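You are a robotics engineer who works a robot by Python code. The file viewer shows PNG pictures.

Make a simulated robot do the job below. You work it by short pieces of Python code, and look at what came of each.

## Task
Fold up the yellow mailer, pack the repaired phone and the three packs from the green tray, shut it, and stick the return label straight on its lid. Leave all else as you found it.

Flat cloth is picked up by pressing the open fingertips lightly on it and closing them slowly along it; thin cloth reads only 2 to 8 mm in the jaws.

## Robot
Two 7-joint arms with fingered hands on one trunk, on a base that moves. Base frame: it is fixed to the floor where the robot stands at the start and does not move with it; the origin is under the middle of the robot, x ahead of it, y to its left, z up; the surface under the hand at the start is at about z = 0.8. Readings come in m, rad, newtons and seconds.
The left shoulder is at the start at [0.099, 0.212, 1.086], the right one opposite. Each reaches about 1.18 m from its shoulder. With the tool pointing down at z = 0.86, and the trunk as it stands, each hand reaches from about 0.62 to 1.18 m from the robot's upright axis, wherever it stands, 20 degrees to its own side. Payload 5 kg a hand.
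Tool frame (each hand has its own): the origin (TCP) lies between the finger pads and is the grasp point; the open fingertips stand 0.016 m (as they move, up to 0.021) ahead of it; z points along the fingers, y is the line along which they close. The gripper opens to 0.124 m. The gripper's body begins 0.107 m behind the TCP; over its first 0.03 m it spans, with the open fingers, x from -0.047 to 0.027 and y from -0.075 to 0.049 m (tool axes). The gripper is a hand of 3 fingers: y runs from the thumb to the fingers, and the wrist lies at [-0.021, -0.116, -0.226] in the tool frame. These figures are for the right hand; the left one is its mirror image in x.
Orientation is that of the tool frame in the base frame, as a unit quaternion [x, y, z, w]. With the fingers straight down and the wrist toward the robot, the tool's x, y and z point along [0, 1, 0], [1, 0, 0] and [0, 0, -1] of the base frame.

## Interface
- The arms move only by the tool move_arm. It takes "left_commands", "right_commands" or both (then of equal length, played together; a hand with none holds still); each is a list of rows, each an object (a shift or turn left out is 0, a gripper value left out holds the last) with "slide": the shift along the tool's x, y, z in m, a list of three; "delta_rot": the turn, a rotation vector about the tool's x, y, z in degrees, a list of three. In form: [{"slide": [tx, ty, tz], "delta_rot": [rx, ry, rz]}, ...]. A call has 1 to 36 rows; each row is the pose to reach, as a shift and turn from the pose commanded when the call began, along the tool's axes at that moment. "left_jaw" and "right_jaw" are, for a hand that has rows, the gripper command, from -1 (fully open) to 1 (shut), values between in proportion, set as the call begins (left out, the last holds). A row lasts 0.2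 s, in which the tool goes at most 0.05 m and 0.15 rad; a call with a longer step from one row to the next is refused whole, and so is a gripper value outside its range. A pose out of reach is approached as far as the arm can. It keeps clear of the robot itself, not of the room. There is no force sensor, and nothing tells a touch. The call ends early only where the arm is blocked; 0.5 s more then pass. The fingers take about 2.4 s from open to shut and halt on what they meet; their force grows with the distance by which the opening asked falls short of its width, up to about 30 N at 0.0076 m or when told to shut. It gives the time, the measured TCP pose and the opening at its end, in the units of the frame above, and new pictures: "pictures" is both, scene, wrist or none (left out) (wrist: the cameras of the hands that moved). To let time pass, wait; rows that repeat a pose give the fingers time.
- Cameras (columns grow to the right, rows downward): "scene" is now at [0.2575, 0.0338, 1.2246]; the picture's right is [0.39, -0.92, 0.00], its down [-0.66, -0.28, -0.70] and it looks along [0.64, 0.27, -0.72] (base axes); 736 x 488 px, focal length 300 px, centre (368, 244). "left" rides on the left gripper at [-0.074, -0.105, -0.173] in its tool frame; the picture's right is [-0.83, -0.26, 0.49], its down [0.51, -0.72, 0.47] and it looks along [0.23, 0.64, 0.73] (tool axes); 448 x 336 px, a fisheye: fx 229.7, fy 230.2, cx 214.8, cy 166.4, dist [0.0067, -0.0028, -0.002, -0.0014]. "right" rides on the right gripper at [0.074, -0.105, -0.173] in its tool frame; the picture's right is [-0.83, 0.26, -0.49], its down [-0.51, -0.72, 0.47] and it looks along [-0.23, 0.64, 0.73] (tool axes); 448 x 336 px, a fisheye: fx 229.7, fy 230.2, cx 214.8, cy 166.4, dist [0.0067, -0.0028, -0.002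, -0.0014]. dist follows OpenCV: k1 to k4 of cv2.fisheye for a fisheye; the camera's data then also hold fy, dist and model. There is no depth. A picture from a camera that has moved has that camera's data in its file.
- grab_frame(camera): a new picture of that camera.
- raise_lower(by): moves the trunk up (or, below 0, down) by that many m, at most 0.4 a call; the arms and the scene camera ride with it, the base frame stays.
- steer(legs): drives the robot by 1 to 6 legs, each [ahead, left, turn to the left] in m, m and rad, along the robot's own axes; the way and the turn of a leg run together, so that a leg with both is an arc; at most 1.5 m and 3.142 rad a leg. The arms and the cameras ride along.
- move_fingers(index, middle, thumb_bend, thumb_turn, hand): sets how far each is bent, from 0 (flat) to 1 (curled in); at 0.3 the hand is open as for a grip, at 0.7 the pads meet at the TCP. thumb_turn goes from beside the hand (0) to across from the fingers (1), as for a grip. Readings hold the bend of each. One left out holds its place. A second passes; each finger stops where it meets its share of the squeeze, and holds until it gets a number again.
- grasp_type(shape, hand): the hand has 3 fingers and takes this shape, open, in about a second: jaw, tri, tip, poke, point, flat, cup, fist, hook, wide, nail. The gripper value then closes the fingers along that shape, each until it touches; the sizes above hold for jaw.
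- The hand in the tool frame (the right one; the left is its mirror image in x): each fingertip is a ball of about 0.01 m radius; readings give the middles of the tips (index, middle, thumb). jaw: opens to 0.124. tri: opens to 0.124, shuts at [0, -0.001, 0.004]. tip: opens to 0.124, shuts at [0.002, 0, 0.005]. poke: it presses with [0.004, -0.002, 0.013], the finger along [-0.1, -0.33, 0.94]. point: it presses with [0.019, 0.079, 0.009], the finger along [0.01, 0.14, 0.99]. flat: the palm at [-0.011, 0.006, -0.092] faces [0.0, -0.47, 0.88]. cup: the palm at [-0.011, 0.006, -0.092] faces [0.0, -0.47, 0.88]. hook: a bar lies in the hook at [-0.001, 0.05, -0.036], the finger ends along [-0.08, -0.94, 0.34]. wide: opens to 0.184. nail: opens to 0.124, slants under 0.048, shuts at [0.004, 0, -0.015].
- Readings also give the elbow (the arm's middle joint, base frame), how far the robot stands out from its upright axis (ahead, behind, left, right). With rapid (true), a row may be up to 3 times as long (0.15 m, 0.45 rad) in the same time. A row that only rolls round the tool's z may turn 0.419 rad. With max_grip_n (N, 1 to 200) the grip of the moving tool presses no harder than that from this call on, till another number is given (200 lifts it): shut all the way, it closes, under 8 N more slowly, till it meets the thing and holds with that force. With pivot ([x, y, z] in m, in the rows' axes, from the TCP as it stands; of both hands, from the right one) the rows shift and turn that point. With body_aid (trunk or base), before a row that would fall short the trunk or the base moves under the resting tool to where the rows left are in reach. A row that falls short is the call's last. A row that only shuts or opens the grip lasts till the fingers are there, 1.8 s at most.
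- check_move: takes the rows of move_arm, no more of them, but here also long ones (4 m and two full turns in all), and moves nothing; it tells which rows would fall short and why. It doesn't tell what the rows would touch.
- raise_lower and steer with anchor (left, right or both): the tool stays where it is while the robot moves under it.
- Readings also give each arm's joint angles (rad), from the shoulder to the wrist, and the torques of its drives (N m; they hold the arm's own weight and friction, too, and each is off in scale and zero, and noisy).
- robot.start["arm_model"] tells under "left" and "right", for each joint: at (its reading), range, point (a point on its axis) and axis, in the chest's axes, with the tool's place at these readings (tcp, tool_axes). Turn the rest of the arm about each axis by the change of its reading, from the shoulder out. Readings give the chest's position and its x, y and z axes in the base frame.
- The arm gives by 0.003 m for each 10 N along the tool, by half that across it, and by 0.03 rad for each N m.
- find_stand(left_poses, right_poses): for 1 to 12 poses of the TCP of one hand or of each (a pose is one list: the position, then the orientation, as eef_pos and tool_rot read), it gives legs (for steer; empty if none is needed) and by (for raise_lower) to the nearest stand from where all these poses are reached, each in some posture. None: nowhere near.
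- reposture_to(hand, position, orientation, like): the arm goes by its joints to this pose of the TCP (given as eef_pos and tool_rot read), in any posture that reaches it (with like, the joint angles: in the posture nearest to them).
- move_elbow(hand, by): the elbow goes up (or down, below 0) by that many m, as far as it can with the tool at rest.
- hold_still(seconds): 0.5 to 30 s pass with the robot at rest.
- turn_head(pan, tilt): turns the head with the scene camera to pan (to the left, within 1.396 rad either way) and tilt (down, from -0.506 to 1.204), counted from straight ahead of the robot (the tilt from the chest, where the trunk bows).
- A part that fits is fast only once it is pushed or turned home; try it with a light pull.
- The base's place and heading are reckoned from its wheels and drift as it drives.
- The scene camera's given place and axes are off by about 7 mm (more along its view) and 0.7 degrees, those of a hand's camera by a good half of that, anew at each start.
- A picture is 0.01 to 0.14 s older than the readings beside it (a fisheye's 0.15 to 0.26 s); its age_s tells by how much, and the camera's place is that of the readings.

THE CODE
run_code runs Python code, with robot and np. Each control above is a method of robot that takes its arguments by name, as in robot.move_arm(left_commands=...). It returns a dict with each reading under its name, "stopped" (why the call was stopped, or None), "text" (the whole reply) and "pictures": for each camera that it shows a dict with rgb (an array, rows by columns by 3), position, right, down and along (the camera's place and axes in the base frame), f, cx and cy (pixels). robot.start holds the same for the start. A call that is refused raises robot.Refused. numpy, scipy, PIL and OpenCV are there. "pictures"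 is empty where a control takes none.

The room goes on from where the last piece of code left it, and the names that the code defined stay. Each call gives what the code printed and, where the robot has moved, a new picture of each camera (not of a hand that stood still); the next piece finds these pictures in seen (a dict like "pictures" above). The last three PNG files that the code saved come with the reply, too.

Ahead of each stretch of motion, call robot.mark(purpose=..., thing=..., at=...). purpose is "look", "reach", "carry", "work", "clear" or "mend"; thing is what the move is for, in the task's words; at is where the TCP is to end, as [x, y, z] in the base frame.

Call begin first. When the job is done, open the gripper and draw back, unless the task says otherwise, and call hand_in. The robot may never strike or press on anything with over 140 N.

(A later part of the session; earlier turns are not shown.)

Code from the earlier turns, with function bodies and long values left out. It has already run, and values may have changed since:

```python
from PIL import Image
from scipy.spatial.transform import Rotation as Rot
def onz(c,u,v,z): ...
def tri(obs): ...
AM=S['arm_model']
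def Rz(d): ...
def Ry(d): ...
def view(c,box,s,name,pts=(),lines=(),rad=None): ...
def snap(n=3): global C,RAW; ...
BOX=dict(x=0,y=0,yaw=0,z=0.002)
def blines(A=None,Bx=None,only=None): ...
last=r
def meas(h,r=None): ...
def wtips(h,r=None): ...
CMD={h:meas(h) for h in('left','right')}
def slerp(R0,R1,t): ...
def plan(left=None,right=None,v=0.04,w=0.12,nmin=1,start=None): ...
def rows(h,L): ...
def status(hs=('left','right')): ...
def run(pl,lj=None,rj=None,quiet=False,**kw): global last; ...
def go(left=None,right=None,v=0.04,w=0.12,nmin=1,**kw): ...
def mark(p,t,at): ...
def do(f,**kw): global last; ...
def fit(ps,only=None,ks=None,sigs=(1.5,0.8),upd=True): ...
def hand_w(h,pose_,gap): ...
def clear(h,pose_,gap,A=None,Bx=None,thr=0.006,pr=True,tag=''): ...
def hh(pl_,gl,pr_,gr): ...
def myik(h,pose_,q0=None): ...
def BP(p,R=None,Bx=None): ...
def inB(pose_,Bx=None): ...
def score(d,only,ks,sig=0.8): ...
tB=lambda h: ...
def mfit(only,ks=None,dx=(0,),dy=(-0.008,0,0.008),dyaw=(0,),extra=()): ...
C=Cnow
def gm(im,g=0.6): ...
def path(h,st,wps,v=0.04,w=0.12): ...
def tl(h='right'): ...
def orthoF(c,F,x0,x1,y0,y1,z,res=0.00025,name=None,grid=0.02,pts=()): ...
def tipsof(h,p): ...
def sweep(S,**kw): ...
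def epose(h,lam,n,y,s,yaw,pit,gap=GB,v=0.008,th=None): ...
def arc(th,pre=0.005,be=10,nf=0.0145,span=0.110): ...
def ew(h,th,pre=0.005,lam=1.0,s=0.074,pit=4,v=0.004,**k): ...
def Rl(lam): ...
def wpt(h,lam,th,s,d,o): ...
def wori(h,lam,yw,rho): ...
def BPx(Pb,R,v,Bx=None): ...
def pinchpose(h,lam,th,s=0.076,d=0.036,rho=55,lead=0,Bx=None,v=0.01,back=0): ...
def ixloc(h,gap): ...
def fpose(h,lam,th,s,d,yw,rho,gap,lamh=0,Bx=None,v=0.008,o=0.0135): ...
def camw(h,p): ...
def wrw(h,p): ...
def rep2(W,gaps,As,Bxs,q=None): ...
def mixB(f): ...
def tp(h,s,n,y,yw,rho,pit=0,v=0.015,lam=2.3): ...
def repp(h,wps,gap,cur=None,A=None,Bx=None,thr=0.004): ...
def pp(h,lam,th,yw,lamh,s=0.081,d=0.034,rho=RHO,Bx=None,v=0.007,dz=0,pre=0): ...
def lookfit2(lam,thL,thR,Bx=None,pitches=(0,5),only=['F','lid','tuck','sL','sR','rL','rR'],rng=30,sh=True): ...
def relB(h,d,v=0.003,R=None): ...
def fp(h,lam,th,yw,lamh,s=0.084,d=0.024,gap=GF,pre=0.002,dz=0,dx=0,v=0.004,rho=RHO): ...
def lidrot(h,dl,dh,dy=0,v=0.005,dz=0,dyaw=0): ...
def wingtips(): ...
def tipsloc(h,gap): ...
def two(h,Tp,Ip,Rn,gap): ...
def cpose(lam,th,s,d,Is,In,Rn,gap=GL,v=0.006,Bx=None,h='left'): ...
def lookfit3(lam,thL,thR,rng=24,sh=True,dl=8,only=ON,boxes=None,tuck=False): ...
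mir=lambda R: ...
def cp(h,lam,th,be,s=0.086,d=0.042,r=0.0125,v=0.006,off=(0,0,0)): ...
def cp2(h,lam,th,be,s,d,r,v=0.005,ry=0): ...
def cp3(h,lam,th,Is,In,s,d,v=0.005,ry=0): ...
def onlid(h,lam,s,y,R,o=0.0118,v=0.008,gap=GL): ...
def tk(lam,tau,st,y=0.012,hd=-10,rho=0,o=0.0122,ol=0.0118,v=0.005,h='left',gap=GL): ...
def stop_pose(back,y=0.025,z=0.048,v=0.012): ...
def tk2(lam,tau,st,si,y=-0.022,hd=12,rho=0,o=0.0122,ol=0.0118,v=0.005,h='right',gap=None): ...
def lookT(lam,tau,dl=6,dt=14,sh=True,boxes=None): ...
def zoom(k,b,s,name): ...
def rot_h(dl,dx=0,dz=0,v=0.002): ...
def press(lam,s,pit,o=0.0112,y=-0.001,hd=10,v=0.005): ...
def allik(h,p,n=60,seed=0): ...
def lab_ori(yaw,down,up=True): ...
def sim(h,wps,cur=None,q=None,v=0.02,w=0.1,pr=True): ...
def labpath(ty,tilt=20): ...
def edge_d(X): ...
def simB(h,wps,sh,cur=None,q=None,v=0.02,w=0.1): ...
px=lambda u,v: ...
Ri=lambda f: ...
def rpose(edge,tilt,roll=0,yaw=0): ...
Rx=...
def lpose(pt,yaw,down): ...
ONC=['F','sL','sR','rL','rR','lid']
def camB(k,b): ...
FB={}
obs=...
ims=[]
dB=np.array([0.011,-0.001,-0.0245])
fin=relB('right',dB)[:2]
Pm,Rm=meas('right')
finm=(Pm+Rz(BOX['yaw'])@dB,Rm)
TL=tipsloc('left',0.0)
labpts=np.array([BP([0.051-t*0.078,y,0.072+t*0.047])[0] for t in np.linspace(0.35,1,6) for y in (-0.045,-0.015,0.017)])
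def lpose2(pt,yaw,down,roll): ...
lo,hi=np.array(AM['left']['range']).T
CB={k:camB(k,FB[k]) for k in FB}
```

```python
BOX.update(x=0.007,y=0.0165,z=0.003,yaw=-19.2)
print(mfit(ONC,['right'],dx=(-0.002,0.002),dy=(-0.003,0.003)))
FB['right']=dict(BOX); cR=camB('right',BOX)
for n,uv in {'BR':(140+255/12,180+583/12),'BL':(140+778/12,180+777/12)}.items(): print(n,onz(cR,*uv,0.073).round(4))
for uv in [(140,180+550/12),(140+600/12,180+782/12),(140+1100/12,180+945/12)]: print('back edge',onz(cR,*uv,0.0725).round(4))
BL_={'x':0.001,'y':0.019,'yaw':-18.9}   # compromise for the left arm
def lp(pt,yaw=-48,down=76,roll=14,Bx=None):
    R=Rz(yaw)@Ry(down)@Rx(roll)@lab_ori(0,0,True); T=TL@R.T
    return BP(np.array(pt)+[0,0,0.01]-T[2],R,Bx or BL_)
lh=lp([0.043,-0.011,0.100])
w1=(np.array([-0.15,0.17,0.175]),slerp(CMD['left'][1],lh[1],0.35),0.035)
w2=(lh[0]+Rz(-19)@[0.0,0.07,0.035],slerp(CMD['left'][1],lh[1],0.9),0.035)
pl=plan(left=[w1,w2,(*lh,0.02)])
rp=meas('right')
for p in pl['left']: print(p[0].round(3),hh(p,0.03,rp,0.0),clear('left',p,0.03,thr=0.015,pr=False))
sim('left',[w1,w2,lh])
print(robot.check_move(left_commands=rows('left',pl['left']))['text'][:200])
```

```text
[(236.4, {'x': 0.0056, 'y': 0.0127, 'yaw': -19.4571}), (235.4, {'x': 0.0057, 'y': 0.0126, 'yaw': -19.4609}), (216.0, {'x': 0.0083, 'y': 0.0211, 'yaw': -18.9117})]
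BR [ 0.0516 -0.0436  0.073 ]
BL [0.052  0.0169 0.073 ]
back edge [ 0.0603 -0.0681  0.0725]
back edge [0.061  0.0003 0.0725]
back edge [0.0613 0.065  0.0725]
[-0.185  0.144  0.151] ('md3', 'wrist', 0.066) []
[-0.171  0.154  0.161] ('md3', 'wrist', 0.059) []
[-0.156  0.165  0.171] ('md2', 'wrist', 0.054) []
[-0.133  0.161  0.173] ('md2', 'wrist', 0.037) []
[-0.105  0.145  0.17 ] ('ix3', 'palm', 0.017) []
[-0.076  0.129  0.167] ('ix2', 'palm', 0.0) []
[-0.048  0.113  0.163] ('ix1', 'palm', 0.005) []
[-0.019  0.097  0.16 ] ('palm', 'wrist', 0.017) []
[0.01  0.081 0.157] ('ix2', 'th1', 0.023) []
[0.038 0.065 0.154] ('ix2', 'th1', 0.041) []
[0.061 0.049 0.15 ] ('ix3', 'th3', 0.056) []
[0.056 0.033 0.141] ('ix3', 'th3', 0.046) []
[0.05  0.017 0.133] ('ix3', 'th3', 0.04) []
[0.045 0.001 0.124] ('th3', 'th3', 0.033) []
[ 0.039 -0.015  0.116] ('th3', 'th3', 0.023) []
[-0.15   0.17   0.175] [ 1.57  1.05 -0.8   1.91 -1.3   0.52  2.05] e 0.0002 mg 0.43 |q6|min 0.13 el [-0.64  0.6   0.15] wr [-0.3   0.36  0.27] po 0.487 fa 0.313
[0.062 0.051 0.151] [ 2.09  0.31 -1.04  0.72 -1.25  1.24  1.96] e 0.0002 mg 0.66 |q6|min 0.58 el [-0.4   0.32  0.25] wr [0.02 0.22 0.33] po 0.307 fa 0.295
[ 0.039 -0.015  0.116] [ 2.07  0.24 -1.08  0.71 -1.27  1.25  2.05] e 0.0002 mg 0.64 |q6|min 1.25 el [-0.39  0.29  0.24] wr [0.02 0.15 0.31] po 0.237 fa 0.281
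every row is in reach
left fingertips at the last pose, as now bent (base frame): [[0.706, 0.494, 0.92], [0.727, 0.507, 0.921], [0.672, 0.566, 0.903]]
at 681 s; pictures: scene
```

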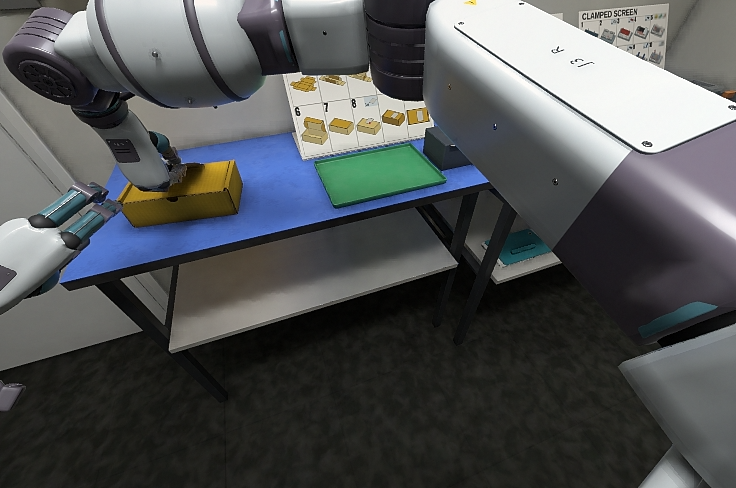

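```python
w1=(np.array([-0.12,0.19,0.165]),slerp(CMD['left'][1],lh[1],0.3),0.04)
w1b=(np.array([0.01,0.15,0.165]),slerp(CMD['left'][1],lh[1],0.7),0.04)
w2=(lh[0]+Rz(-19)@[0.0,0.06,0.03],slerp(CMD['left'][1],lh[1],0.95),0.035)
pl=plan(left=[w1,w1b,w2,(*lh,0.02)])
ds=[hh(p,0.02,rp,0.0)[2] for p in pl['left']]; print(ds,[c for c in (clear('left',p,0.03,thr=0.015,pr=False) for p in pl['left']) if c])
ck=robot.check_move(left_commands=rows('left',pl['left']))['text']; print(ck[:100])
if min(ds)>0.02 and ck.startswith('every'):
    mark('reach','return label',lh[0])
    run(pl,lj=1,max_grip_n=8)
    snap(3); status(('right',)); print(tl('left'))
    T=wtips('left')
    Image.fromarray(gm(view(C['right'],(100,130,300,300),6,None,pts=T,rad=0.01),0.8)).save('a.png')
    Image.fromarray(gm(view(C['left'],(130,130,370,330),5,None,pts=T,rad=0.01),0.8)).save('b.png')
    Image.fromarray(gm(view(C['scene'],(110,90,260,230),7,None,pts=T,rad=0.01),0.8)).save('c.png')
```

```text
[0.067, 0.064, 0.068, 0.054, 0.049, 0.06, 0.072, 0.061, 0.05, 0.05, 0.045, 0.038, 0.032, 0.022] []
every row is in reach
left fingertips at the last pose, as now bent (base frame): [[0.706, 0.494, 0.
left tcp [ 0.0411 -0.0177  0.1141] err mm [ 1.7 -2.6 -1.9] rot err deg [ 0.  -0.1  0. ] gap 0.0 bend [0.7, 0.71, 0.7, 1.0]
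   tips [[0.0338, -0.0263, 0.1104], [0.0564, -0.0197, 0.1121], [0.0398, -0.0104, 0.1085]] q [ 2.07  0.23 -1.08  0.71 -1.28  1.25  2.05] tau [41.07, -0.27, 13.73, 10.4, 1.72, -0.63, 0.32] elbow [-0.39  0.28  0.24]
right tcp [-0.0185  0.0103  0.1139] err mm [-2.3  0.2  2.5] rot err deg [ 0.  -0.4 -0. ] gap 0.0 bend [0.71, 0.71, 0.69, 1.0]
   tips [[-0.0198, 0.0019, 0.1059], [-0.011, 0.026, 0.1094], [-0.0111, 0.0063, 0.1209]] q [ 2.4   0.25 -1.77  1.3   1.45 -1.34 -1.64] tau [50.45, 1.76, 17.44, -3.97, -0.45, 0.12, -0.26] elbow [-0.39 -0.31  0.37]
[[-0.0088  0.0063  0.0048]
 [ 0.0146  0.0037  0.0038]
 [-0.0004 -0.0085  0.0037]]
at 684 s; pictures: scene, left, a.png, b.png, c.png
```

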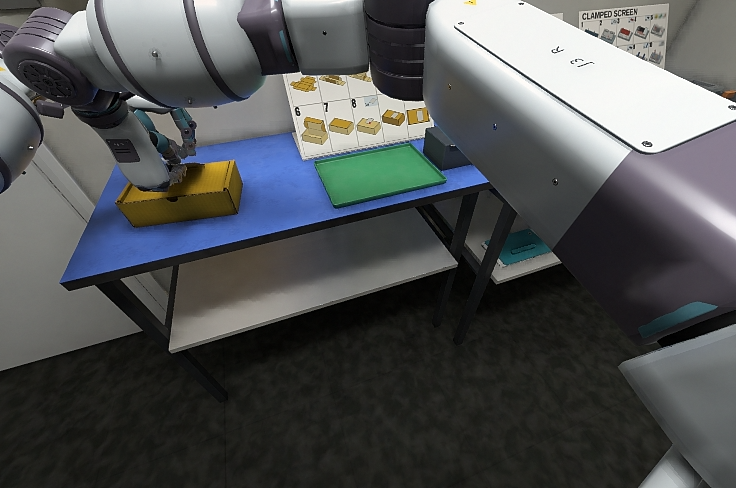

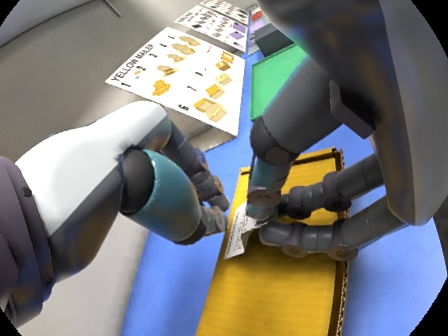

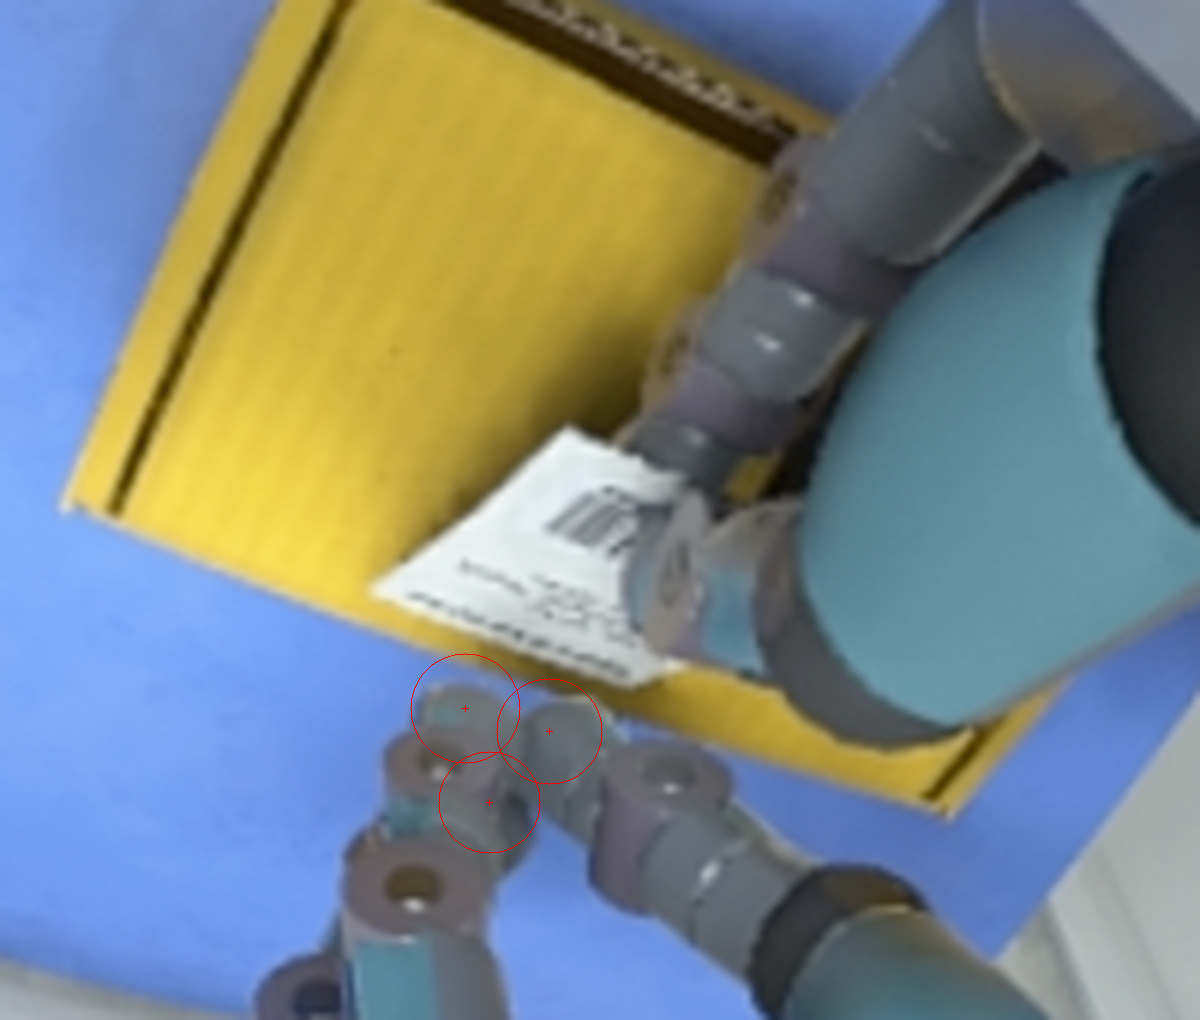

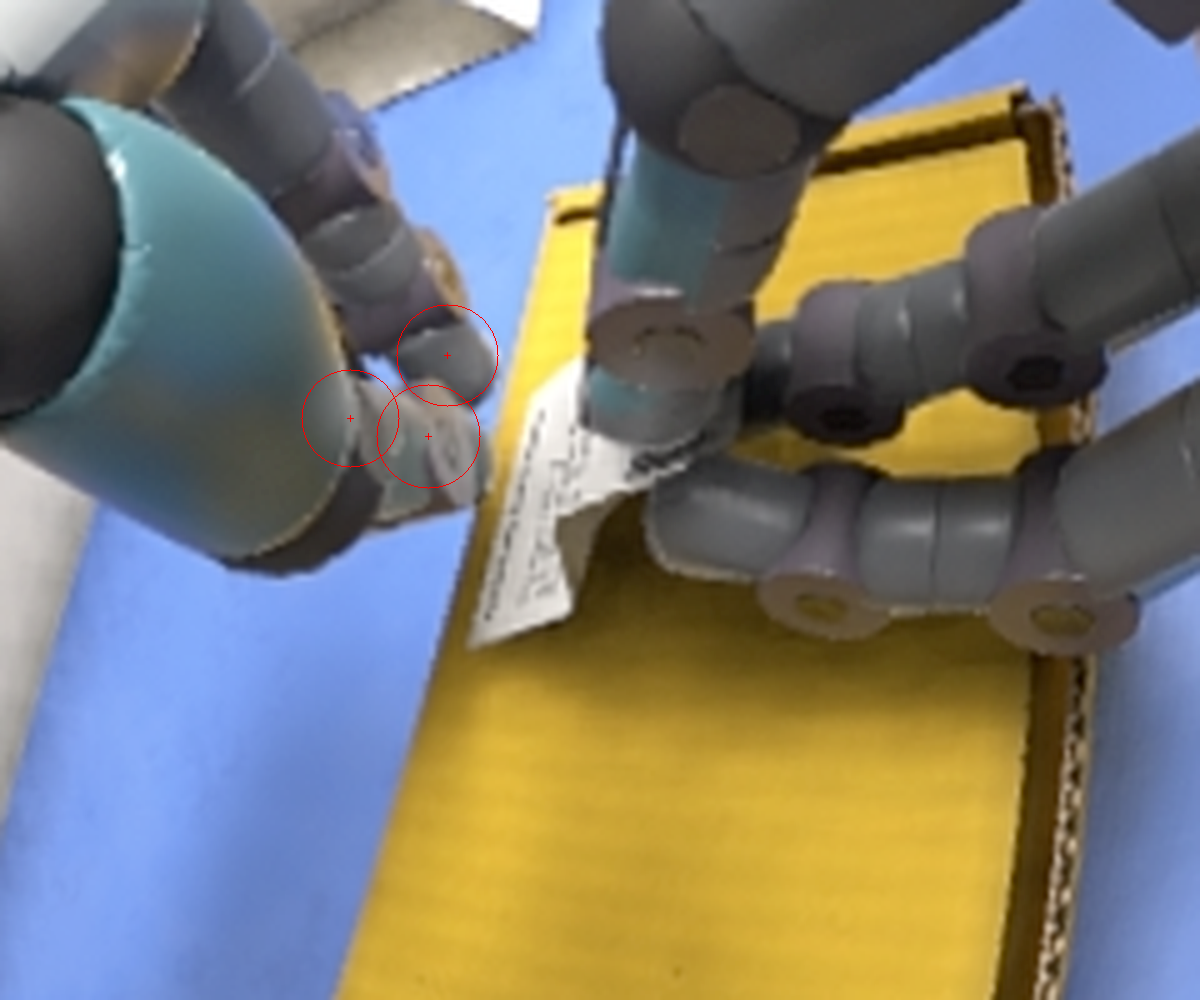

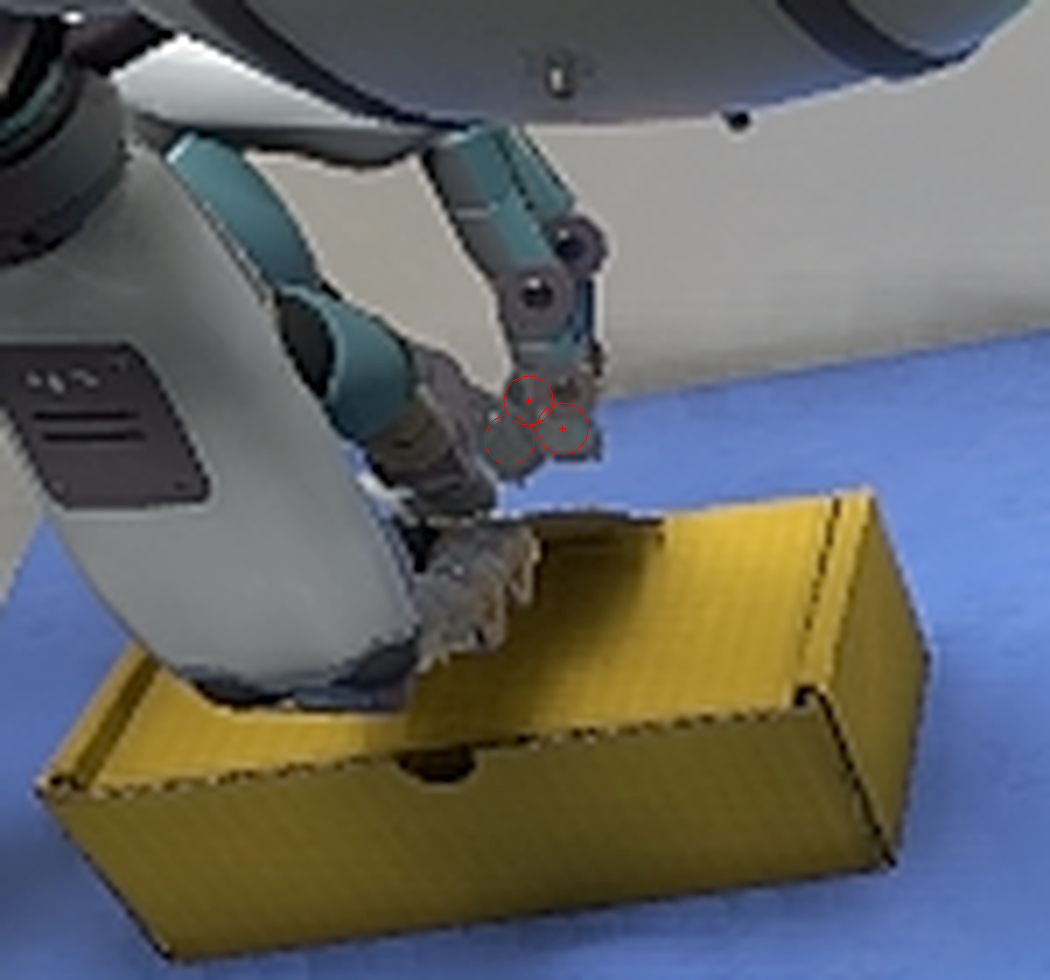

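```python
BOX.update(x=0.001,y=0.019,z=0.002,yaw=-18.9)
print(mfit(ONC,['left'],dx=(-0.004,0,0.004),dy=(-0.005,0,0.005),extra=('z',)))
FB['left']=dict(BOX); print(tB('left'))
il=view(C['left'],(130,130,370,336),4,None,lines=blines(only=ONC))
Image.fromarray(il).save('a.png')
CB={k:camB(k,FB[k]) for k in FB}
ob={'index':{'right':(100+470/6,130+730/6),'left':(130+450/5,130+362/5),'scene':(110+568/7,90+432/7)},'thumb':{'right':(100+562/6,130+748/6),'scene':(110+515/7,90+446/7)}}
for n,o in ob.items():
    P,e=tri([(CB[k],*uv) for k,uv in o.items()]); print(n,P.round(4),e)
P,e=tri([(CB['left'],130+467/5,130+648/5),(CB['right'],140+778/12,180+777/12)]); print('BL',P.round(4),e)
```

```text
[(158.2, {'x': -0.0003, 'y': 0.0242, 'yaw': -18.5984, 'z': 0.0056}), (156.4, {'x': -0.0004, 'y': 0.0238, 'yaw': -18.8162, 'z': 0.0051}), (155.5, {'x': -0.0004, 'y': 0.0228, 'yaw': -18.8367, 'z': 0.0045})]
[[ 0.0485 -0.0369  0.1104]
 [ 0.0677 -0.0235  0.1121]
 [ 0.0491 -0.02    0.1085]]
index [ 0.0406 -0.03    0.1144] [array([-3.4, -1.3]), array([0.2, 0.5]), array([-1.9, -0.2])]
thumb [ 0.0403 -0.0123  0.1116] [array([-3.8, -1.2]), array([-2.3, -0.1])]
BL [0.0471 0.0135 0.0802] [array([0.6, 0.1]), array([-0.1,  0.4])]
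at 684 s; pictures: a.png
```

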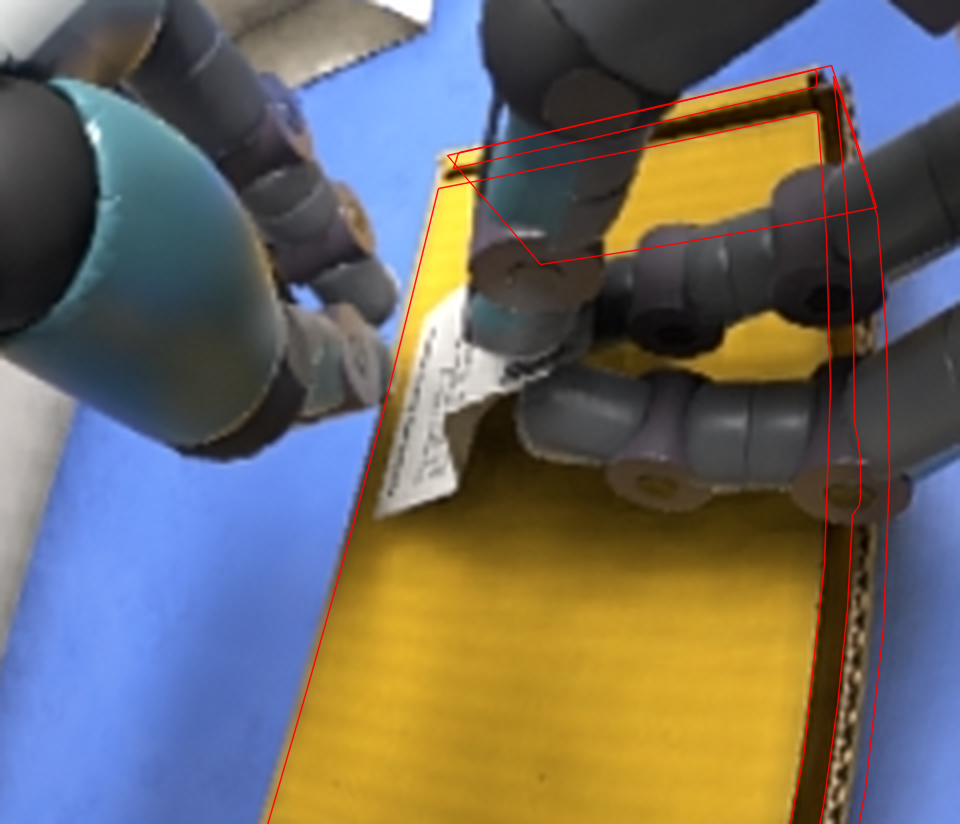

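```python
BOX.update(x=0.001,y=0.017,z=0.0,yaw=-18.9)
print(mfit(ONC,['left'],dx=(-0.004,0,0.004),dy=(-0.005,0,0.005))[:2])
FB['left']=dict(BOX); print(tB('left'))
tau0=np.array(last['left_joint torques'])
a=relB('left',[-0.005,0,-0.018],0.008); b=relB('left',[-0.005,0,-0.032],0.004)
mark('work','return label',b[0])
go(left=[a],quiet=True); 
b=(b[0],b[1],0.004)
go(left=[b],right=[relB('right',[0.002,0,-0.002],0.001)])
print(tl('left'))
snap(3)
Image.fromarray(gm(view(C['right'],(100,130,300,300),6,None),0.8)).save('a.png')
Image.fromarray(gm(view(C['left'],(160,130,370,330),5,None),0.8)).save('b.png')
Image.fromarray(gm(view(C['scene'],(110,110,260,230),7,None),0.8)).save('c.png')
```

```text
[(154.2, {'x': 0.0032, 'y': 0.0169, 'yaw': -19.2241}), (153.9, {'x': 0.0033, 'y': 0.0169, 'yaw': -19.3665})]
[[ 0.0431 -0.0307  0.1104]
 [ 0.0623 -0.017   0.1121]
 [ 0.0436 -0.0137  0.1085]]
left tcp [ 0.0377 -0.0165  0.0889] err mm [ 3.  -3.   4.9] rot err deg [-0.1 -0.3  0.1] gap 0.0 bend [0.7, 0.71, 0.71, 1.0]
   tips [[0.0309, -0.0247, 0.0851], [0.0527, -0.0188, 0.0869], [0.0373, -0.0104, 0.0843]] q [ 2.03  0.25 -1.08  0.74 -1.28  1.23  2.04] tau [36.37, -0.11, 9.28, 8.26, 0.23, -0.37, 0.22] elbow [-0.4   0.29  0.22]
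right tcp [-0.0166  0.0095  0.1118] err mm [-2.4  0.1  2.4] rot err deg [ 0.1 -0.3 -0.2] gap 0.0 bend [0.7, 0.71, 0.69, 1.0]
   tips [[-0.0181, 0.003, 0.1037], [-0.0091, 0.0252, 0.1073], [-0.0092, 0.0055, 0.1188]] q [ 2.4   0.24 -1.78  1.28  1.46 -1.32 -1.65] tau [51.95, 1.27, 19.0, -3.08, -0.57, 0.23, -0.31] elbow [-0.39 -0.3   0.37]
[[-0.0083  0.0059  0.0048]
 [ 0.0143  0.0039  0.0039]
 [ 0.0003 -0.007   0.003 ]]
at 686 s; pictures: scene, right, left, a.png, b.png, c.png
```

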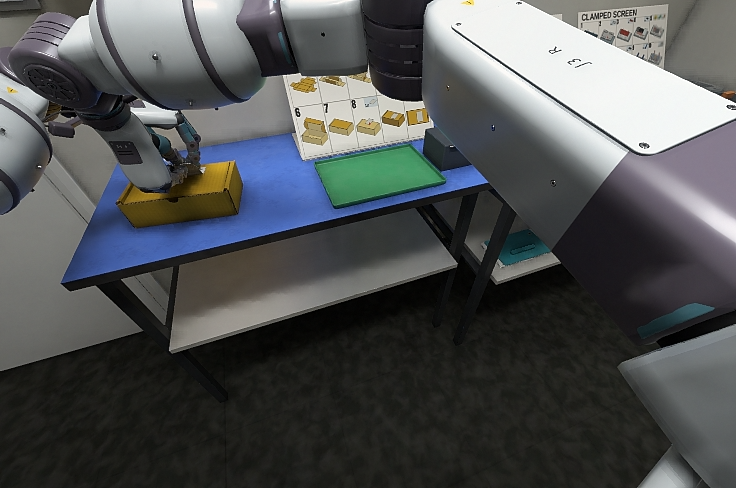

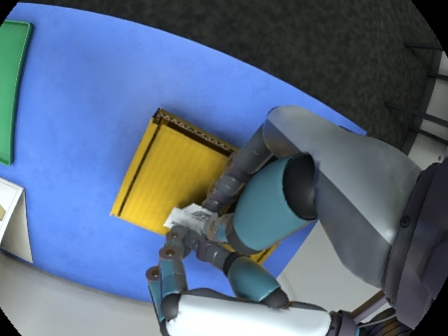

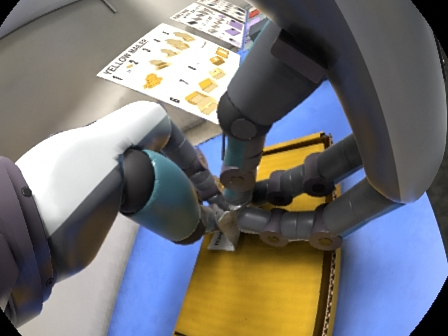

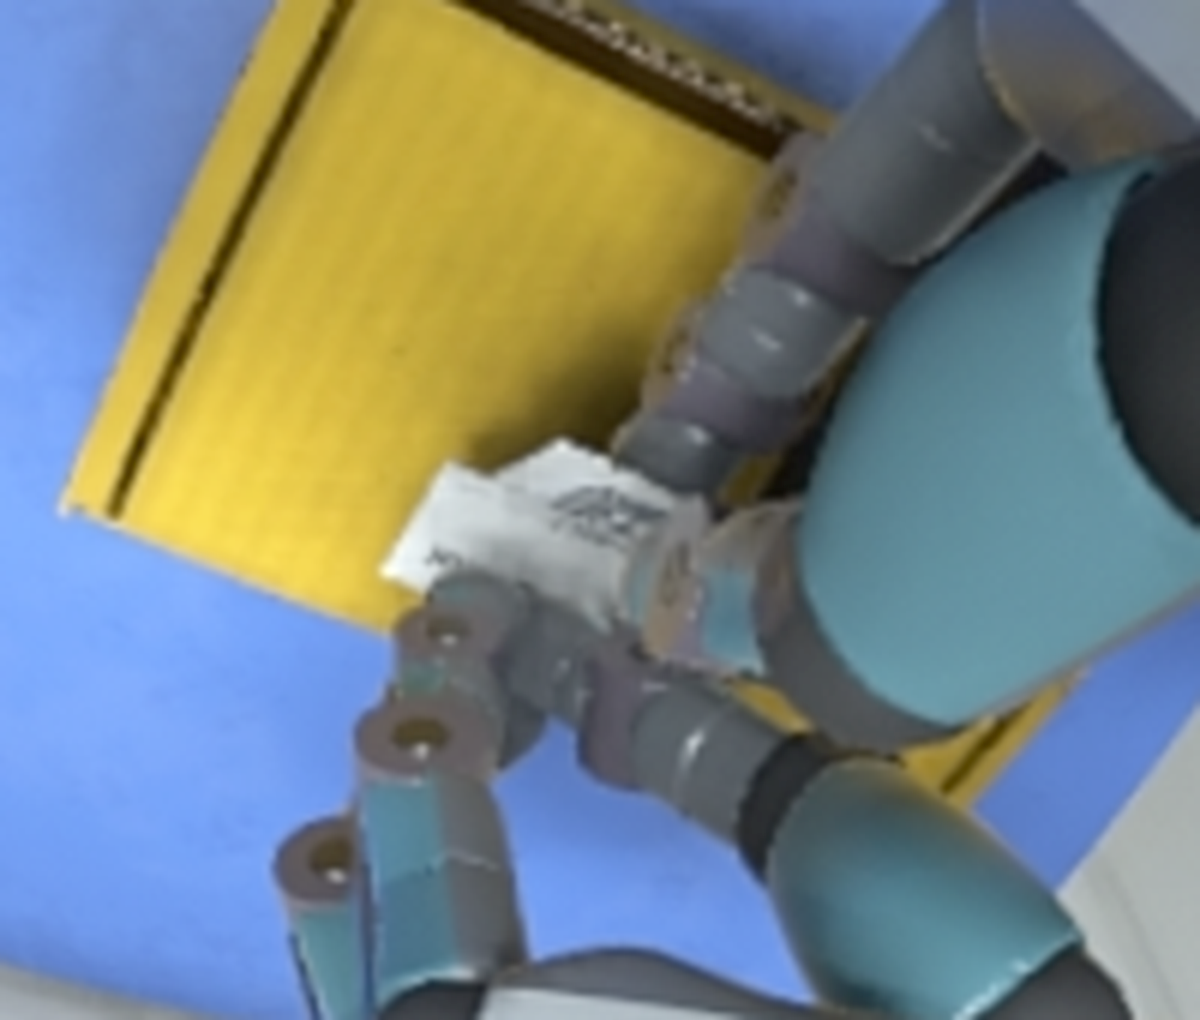

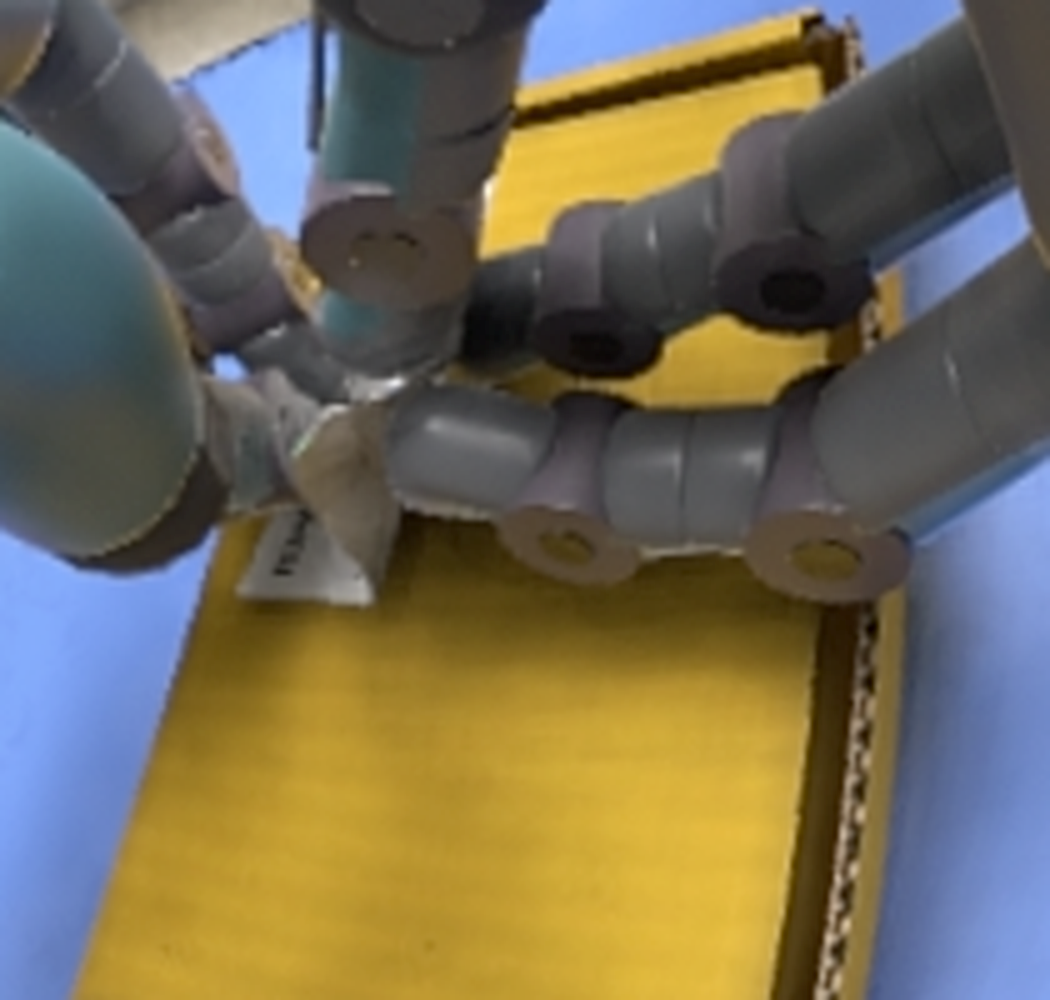

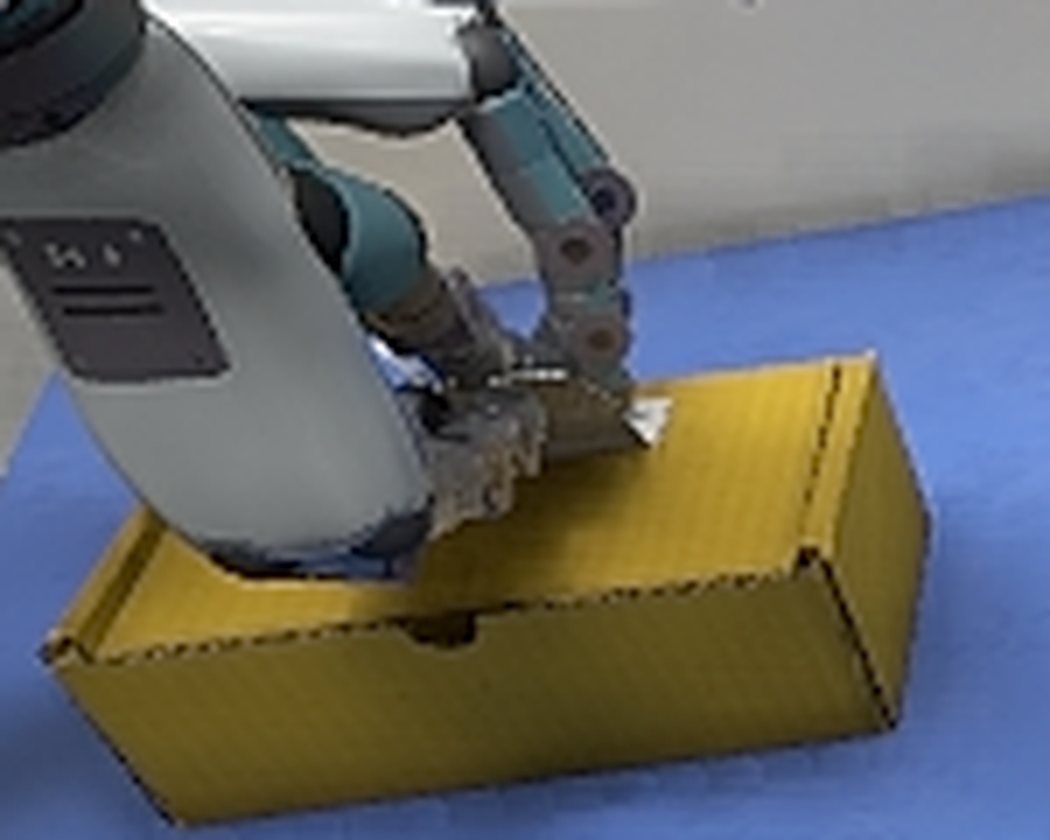

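```python
for k in ('right','left'):
    BOX.update(FB[k]); FB[k].update(fit(['x','y','yaw'],ONC,[k])); print(k,FB[k])
CB={k:camB(k,FB[k]) for k in FB}
pts={'right':{'BR':(100+382/6,130+573/6),'HR':(100+447/6,130+461/6),'far':(100+430/6,130+591/6)},'left':{'BL':(160+238/5,130+598/5),'HL':(160+372/5,130+606/5),'far':(160+272/5,130+515/5)}}
for k in pts:
    print(k,{n:onz(CB[k],*uv,0.0725).round(4).tolist() for n,uv in pts[k].items()})
ims=[]
for k in ('right','left'):
    F=(np.eye(3),np.zeros(3)); ims.append(orthoF(CB[k],F,-0.07,0.075,-0.115,0.115,0.072,0.00025,grid=0.01))
Image.fromarray(gm(np.vstack(ims),0.8)).save('a.png')
```

```text
right {'x': 0.0077, 'y': 0.015, 'yaw': -19.452, 'z': 0.003, 'roll': 0, 'pitch': 0}
left {'x': 0.0043, 'y': 0.018, 'yaw': -19.0161, 'z': 0.0, 'roll': 0, 'pitch': 0}
right {'BR': [0.0466, -0.0451, 0.0725], 'HR': [0.0167, -0.045, 0.0725], 'far': [0.0464, -0.0347, 0.0725]}
left {'BL': [0.0485, 0.0129, 0.0725], 'HL': [0.0171, 0.0134, 0.0725], 'far': [0.046, -0.0049, 0.0725]}
at 686 s; pictures: a.png
```

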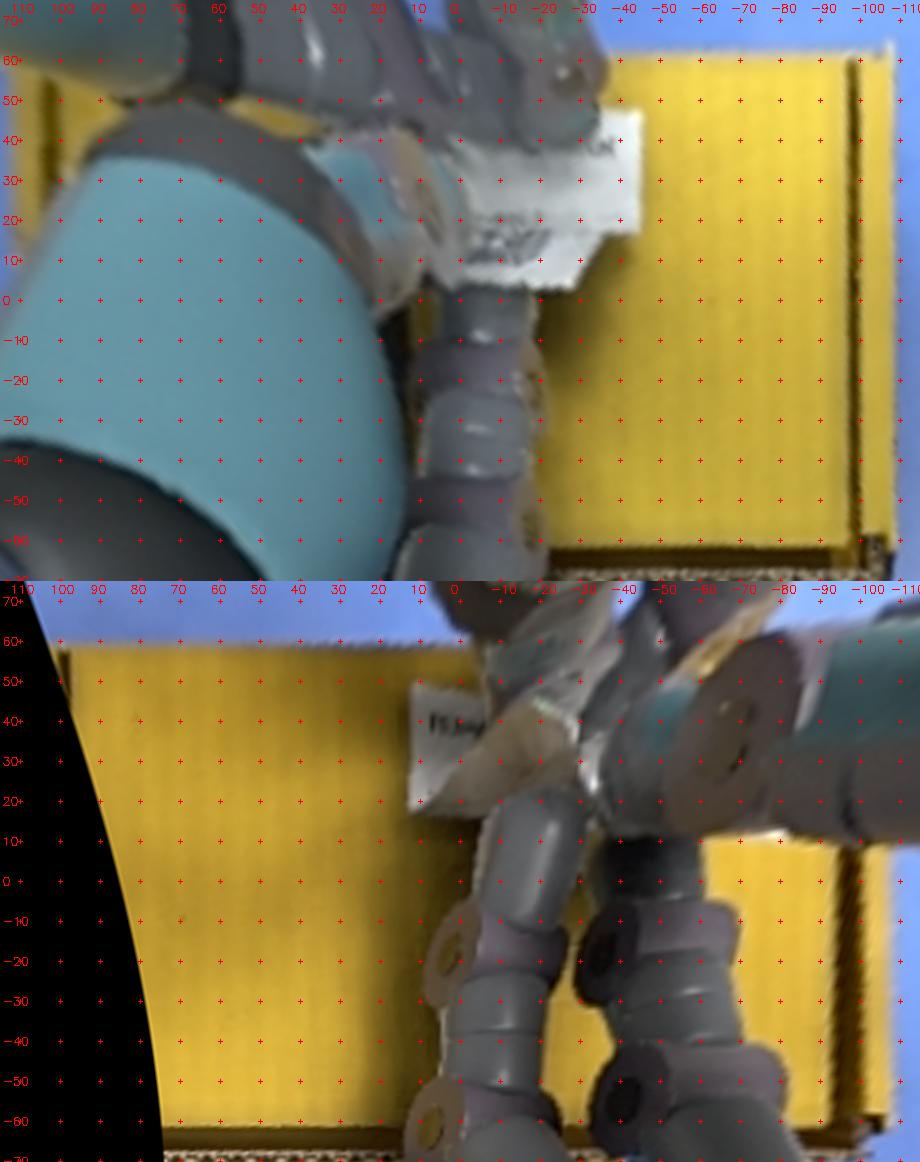

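```python
BOX.update(FB['right'])
print(hh(meas('left'),0.0,meas('right'),0.035))
e=relB('right',[-0.06,-0.004,0.002],0.012)
for s in np.linspace(0,1,5): print(clear('right',(CMD['right'][0]*(1-s)+e[0]*s+[-0.002,0,0.002],e[1]),0.0,thr=0.012,pr=False),hh(meas('left'),0.0,(CMD['right'][0]*(1-s)+e[0]*s,e[1]),0.035))
mark('clear','return label',e[0])
do('move_fingers',thumb_bend=0.58,hand='right')
print(tl('right'))
go(right=[relB('right',[-0.02,0,0.0],0.007),e])
status(('left',))
snap(3)
for k in ('right','left'):
    BOX.update(FB[k]); FB[k].update(fit(['x','y','yaw'],ONC,[k])); print(k,FB[k])
CB={k:camB(k,FB[k]) for k in FB}
Image.fromarray(gm(np.vstack([orthoF(CB[k],F,-0.075,0.075,-0.115,0.115,0.0715,0.00025,grid=0.01) for k in ('right','left')]),0.8)).save('a.png')
Image.fromarray(gm(view(C['left'],(160,130,370,330),5,None),0.8)).save('b.png')
Image.fromarray(gm(view(C['scene'],(110,110,260,230),7,None),0.8)).save('c.png')
```

```text
('palm', 'th1', 0.015)
['md2-F(out) 10', 'ix3-lid(out) 9'] ('palm', 'th1', 0.013)
['ix2-F(in) 10', 'ix3-lid(out) 9', 'ix3-tuck(in) 11'] ('th1', 'th3', 0.022)
['ix2-F(out) 11'] ('th1', 'th3', 0.031)
[] ('th1', 'th3', 0.042)
[] ('cam', 'wrist', 0.054)
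[[ 0.0083  0.0048  0.0055]
 [-0.0168  0.0048  0.0042]
 [-0.0022 -0.0312  0.0044]]
right tcp [-0.0733  0.0255  0.1145] err mm [-1.1 -0.1  3.1] rot err deg [ 0.  -0.4 -0.1] gap 0.0237 bend [0.71, 0.71, 0.6, 1.0]
   tips [[-0.0752, 0.0188, 0.1062], [-0.0657, 0.0412, 0.11], [-0.054, 0.0175, 0.1392]] q [ 2.42  0.28 -1.78  1.47  1.44 -1.35 -1.5 ] tau [46.91, 1.44, 17.97, -3.6, -0.44, -0.1, -0.27] elbow [-0.4  -0.32  0.38]
left tcp [ 0.0376 -0.0166  0.0888] err mm [ 2.9 -3.1  4.8] rot err deg [-0.1 -0.3  0.1] gap 0.0 bend [0.7, 0.71, 0.71, 1.0]
   tips [[0.0307, -0.0247, 0.085], [0.0526, -0.0188, 0.0868], [0.0371, -0.0105, 0.0842]] q [ 2.03  0.25 -1.08  0.74 -1.28  1.23  2.04] tau [37.25, -1.51, 10.12, 8.85, 0.45, -0.47, 0.38] elbow [-0.4   0.29  0.22]
right {'x': 0.0052, 'y': 0.0159, 'yaw': -19.3823, 'z': 0.003, 'roll': 0, 'pitch': 0}
left {'x': 0.0042, 'y': 0.0167, 'yaw': -19.204, 'z': 0.0, 'roll': 0, 'pitch': 0}
at 690 s; pictures: scene, right, a.png, b.png, c.png
```

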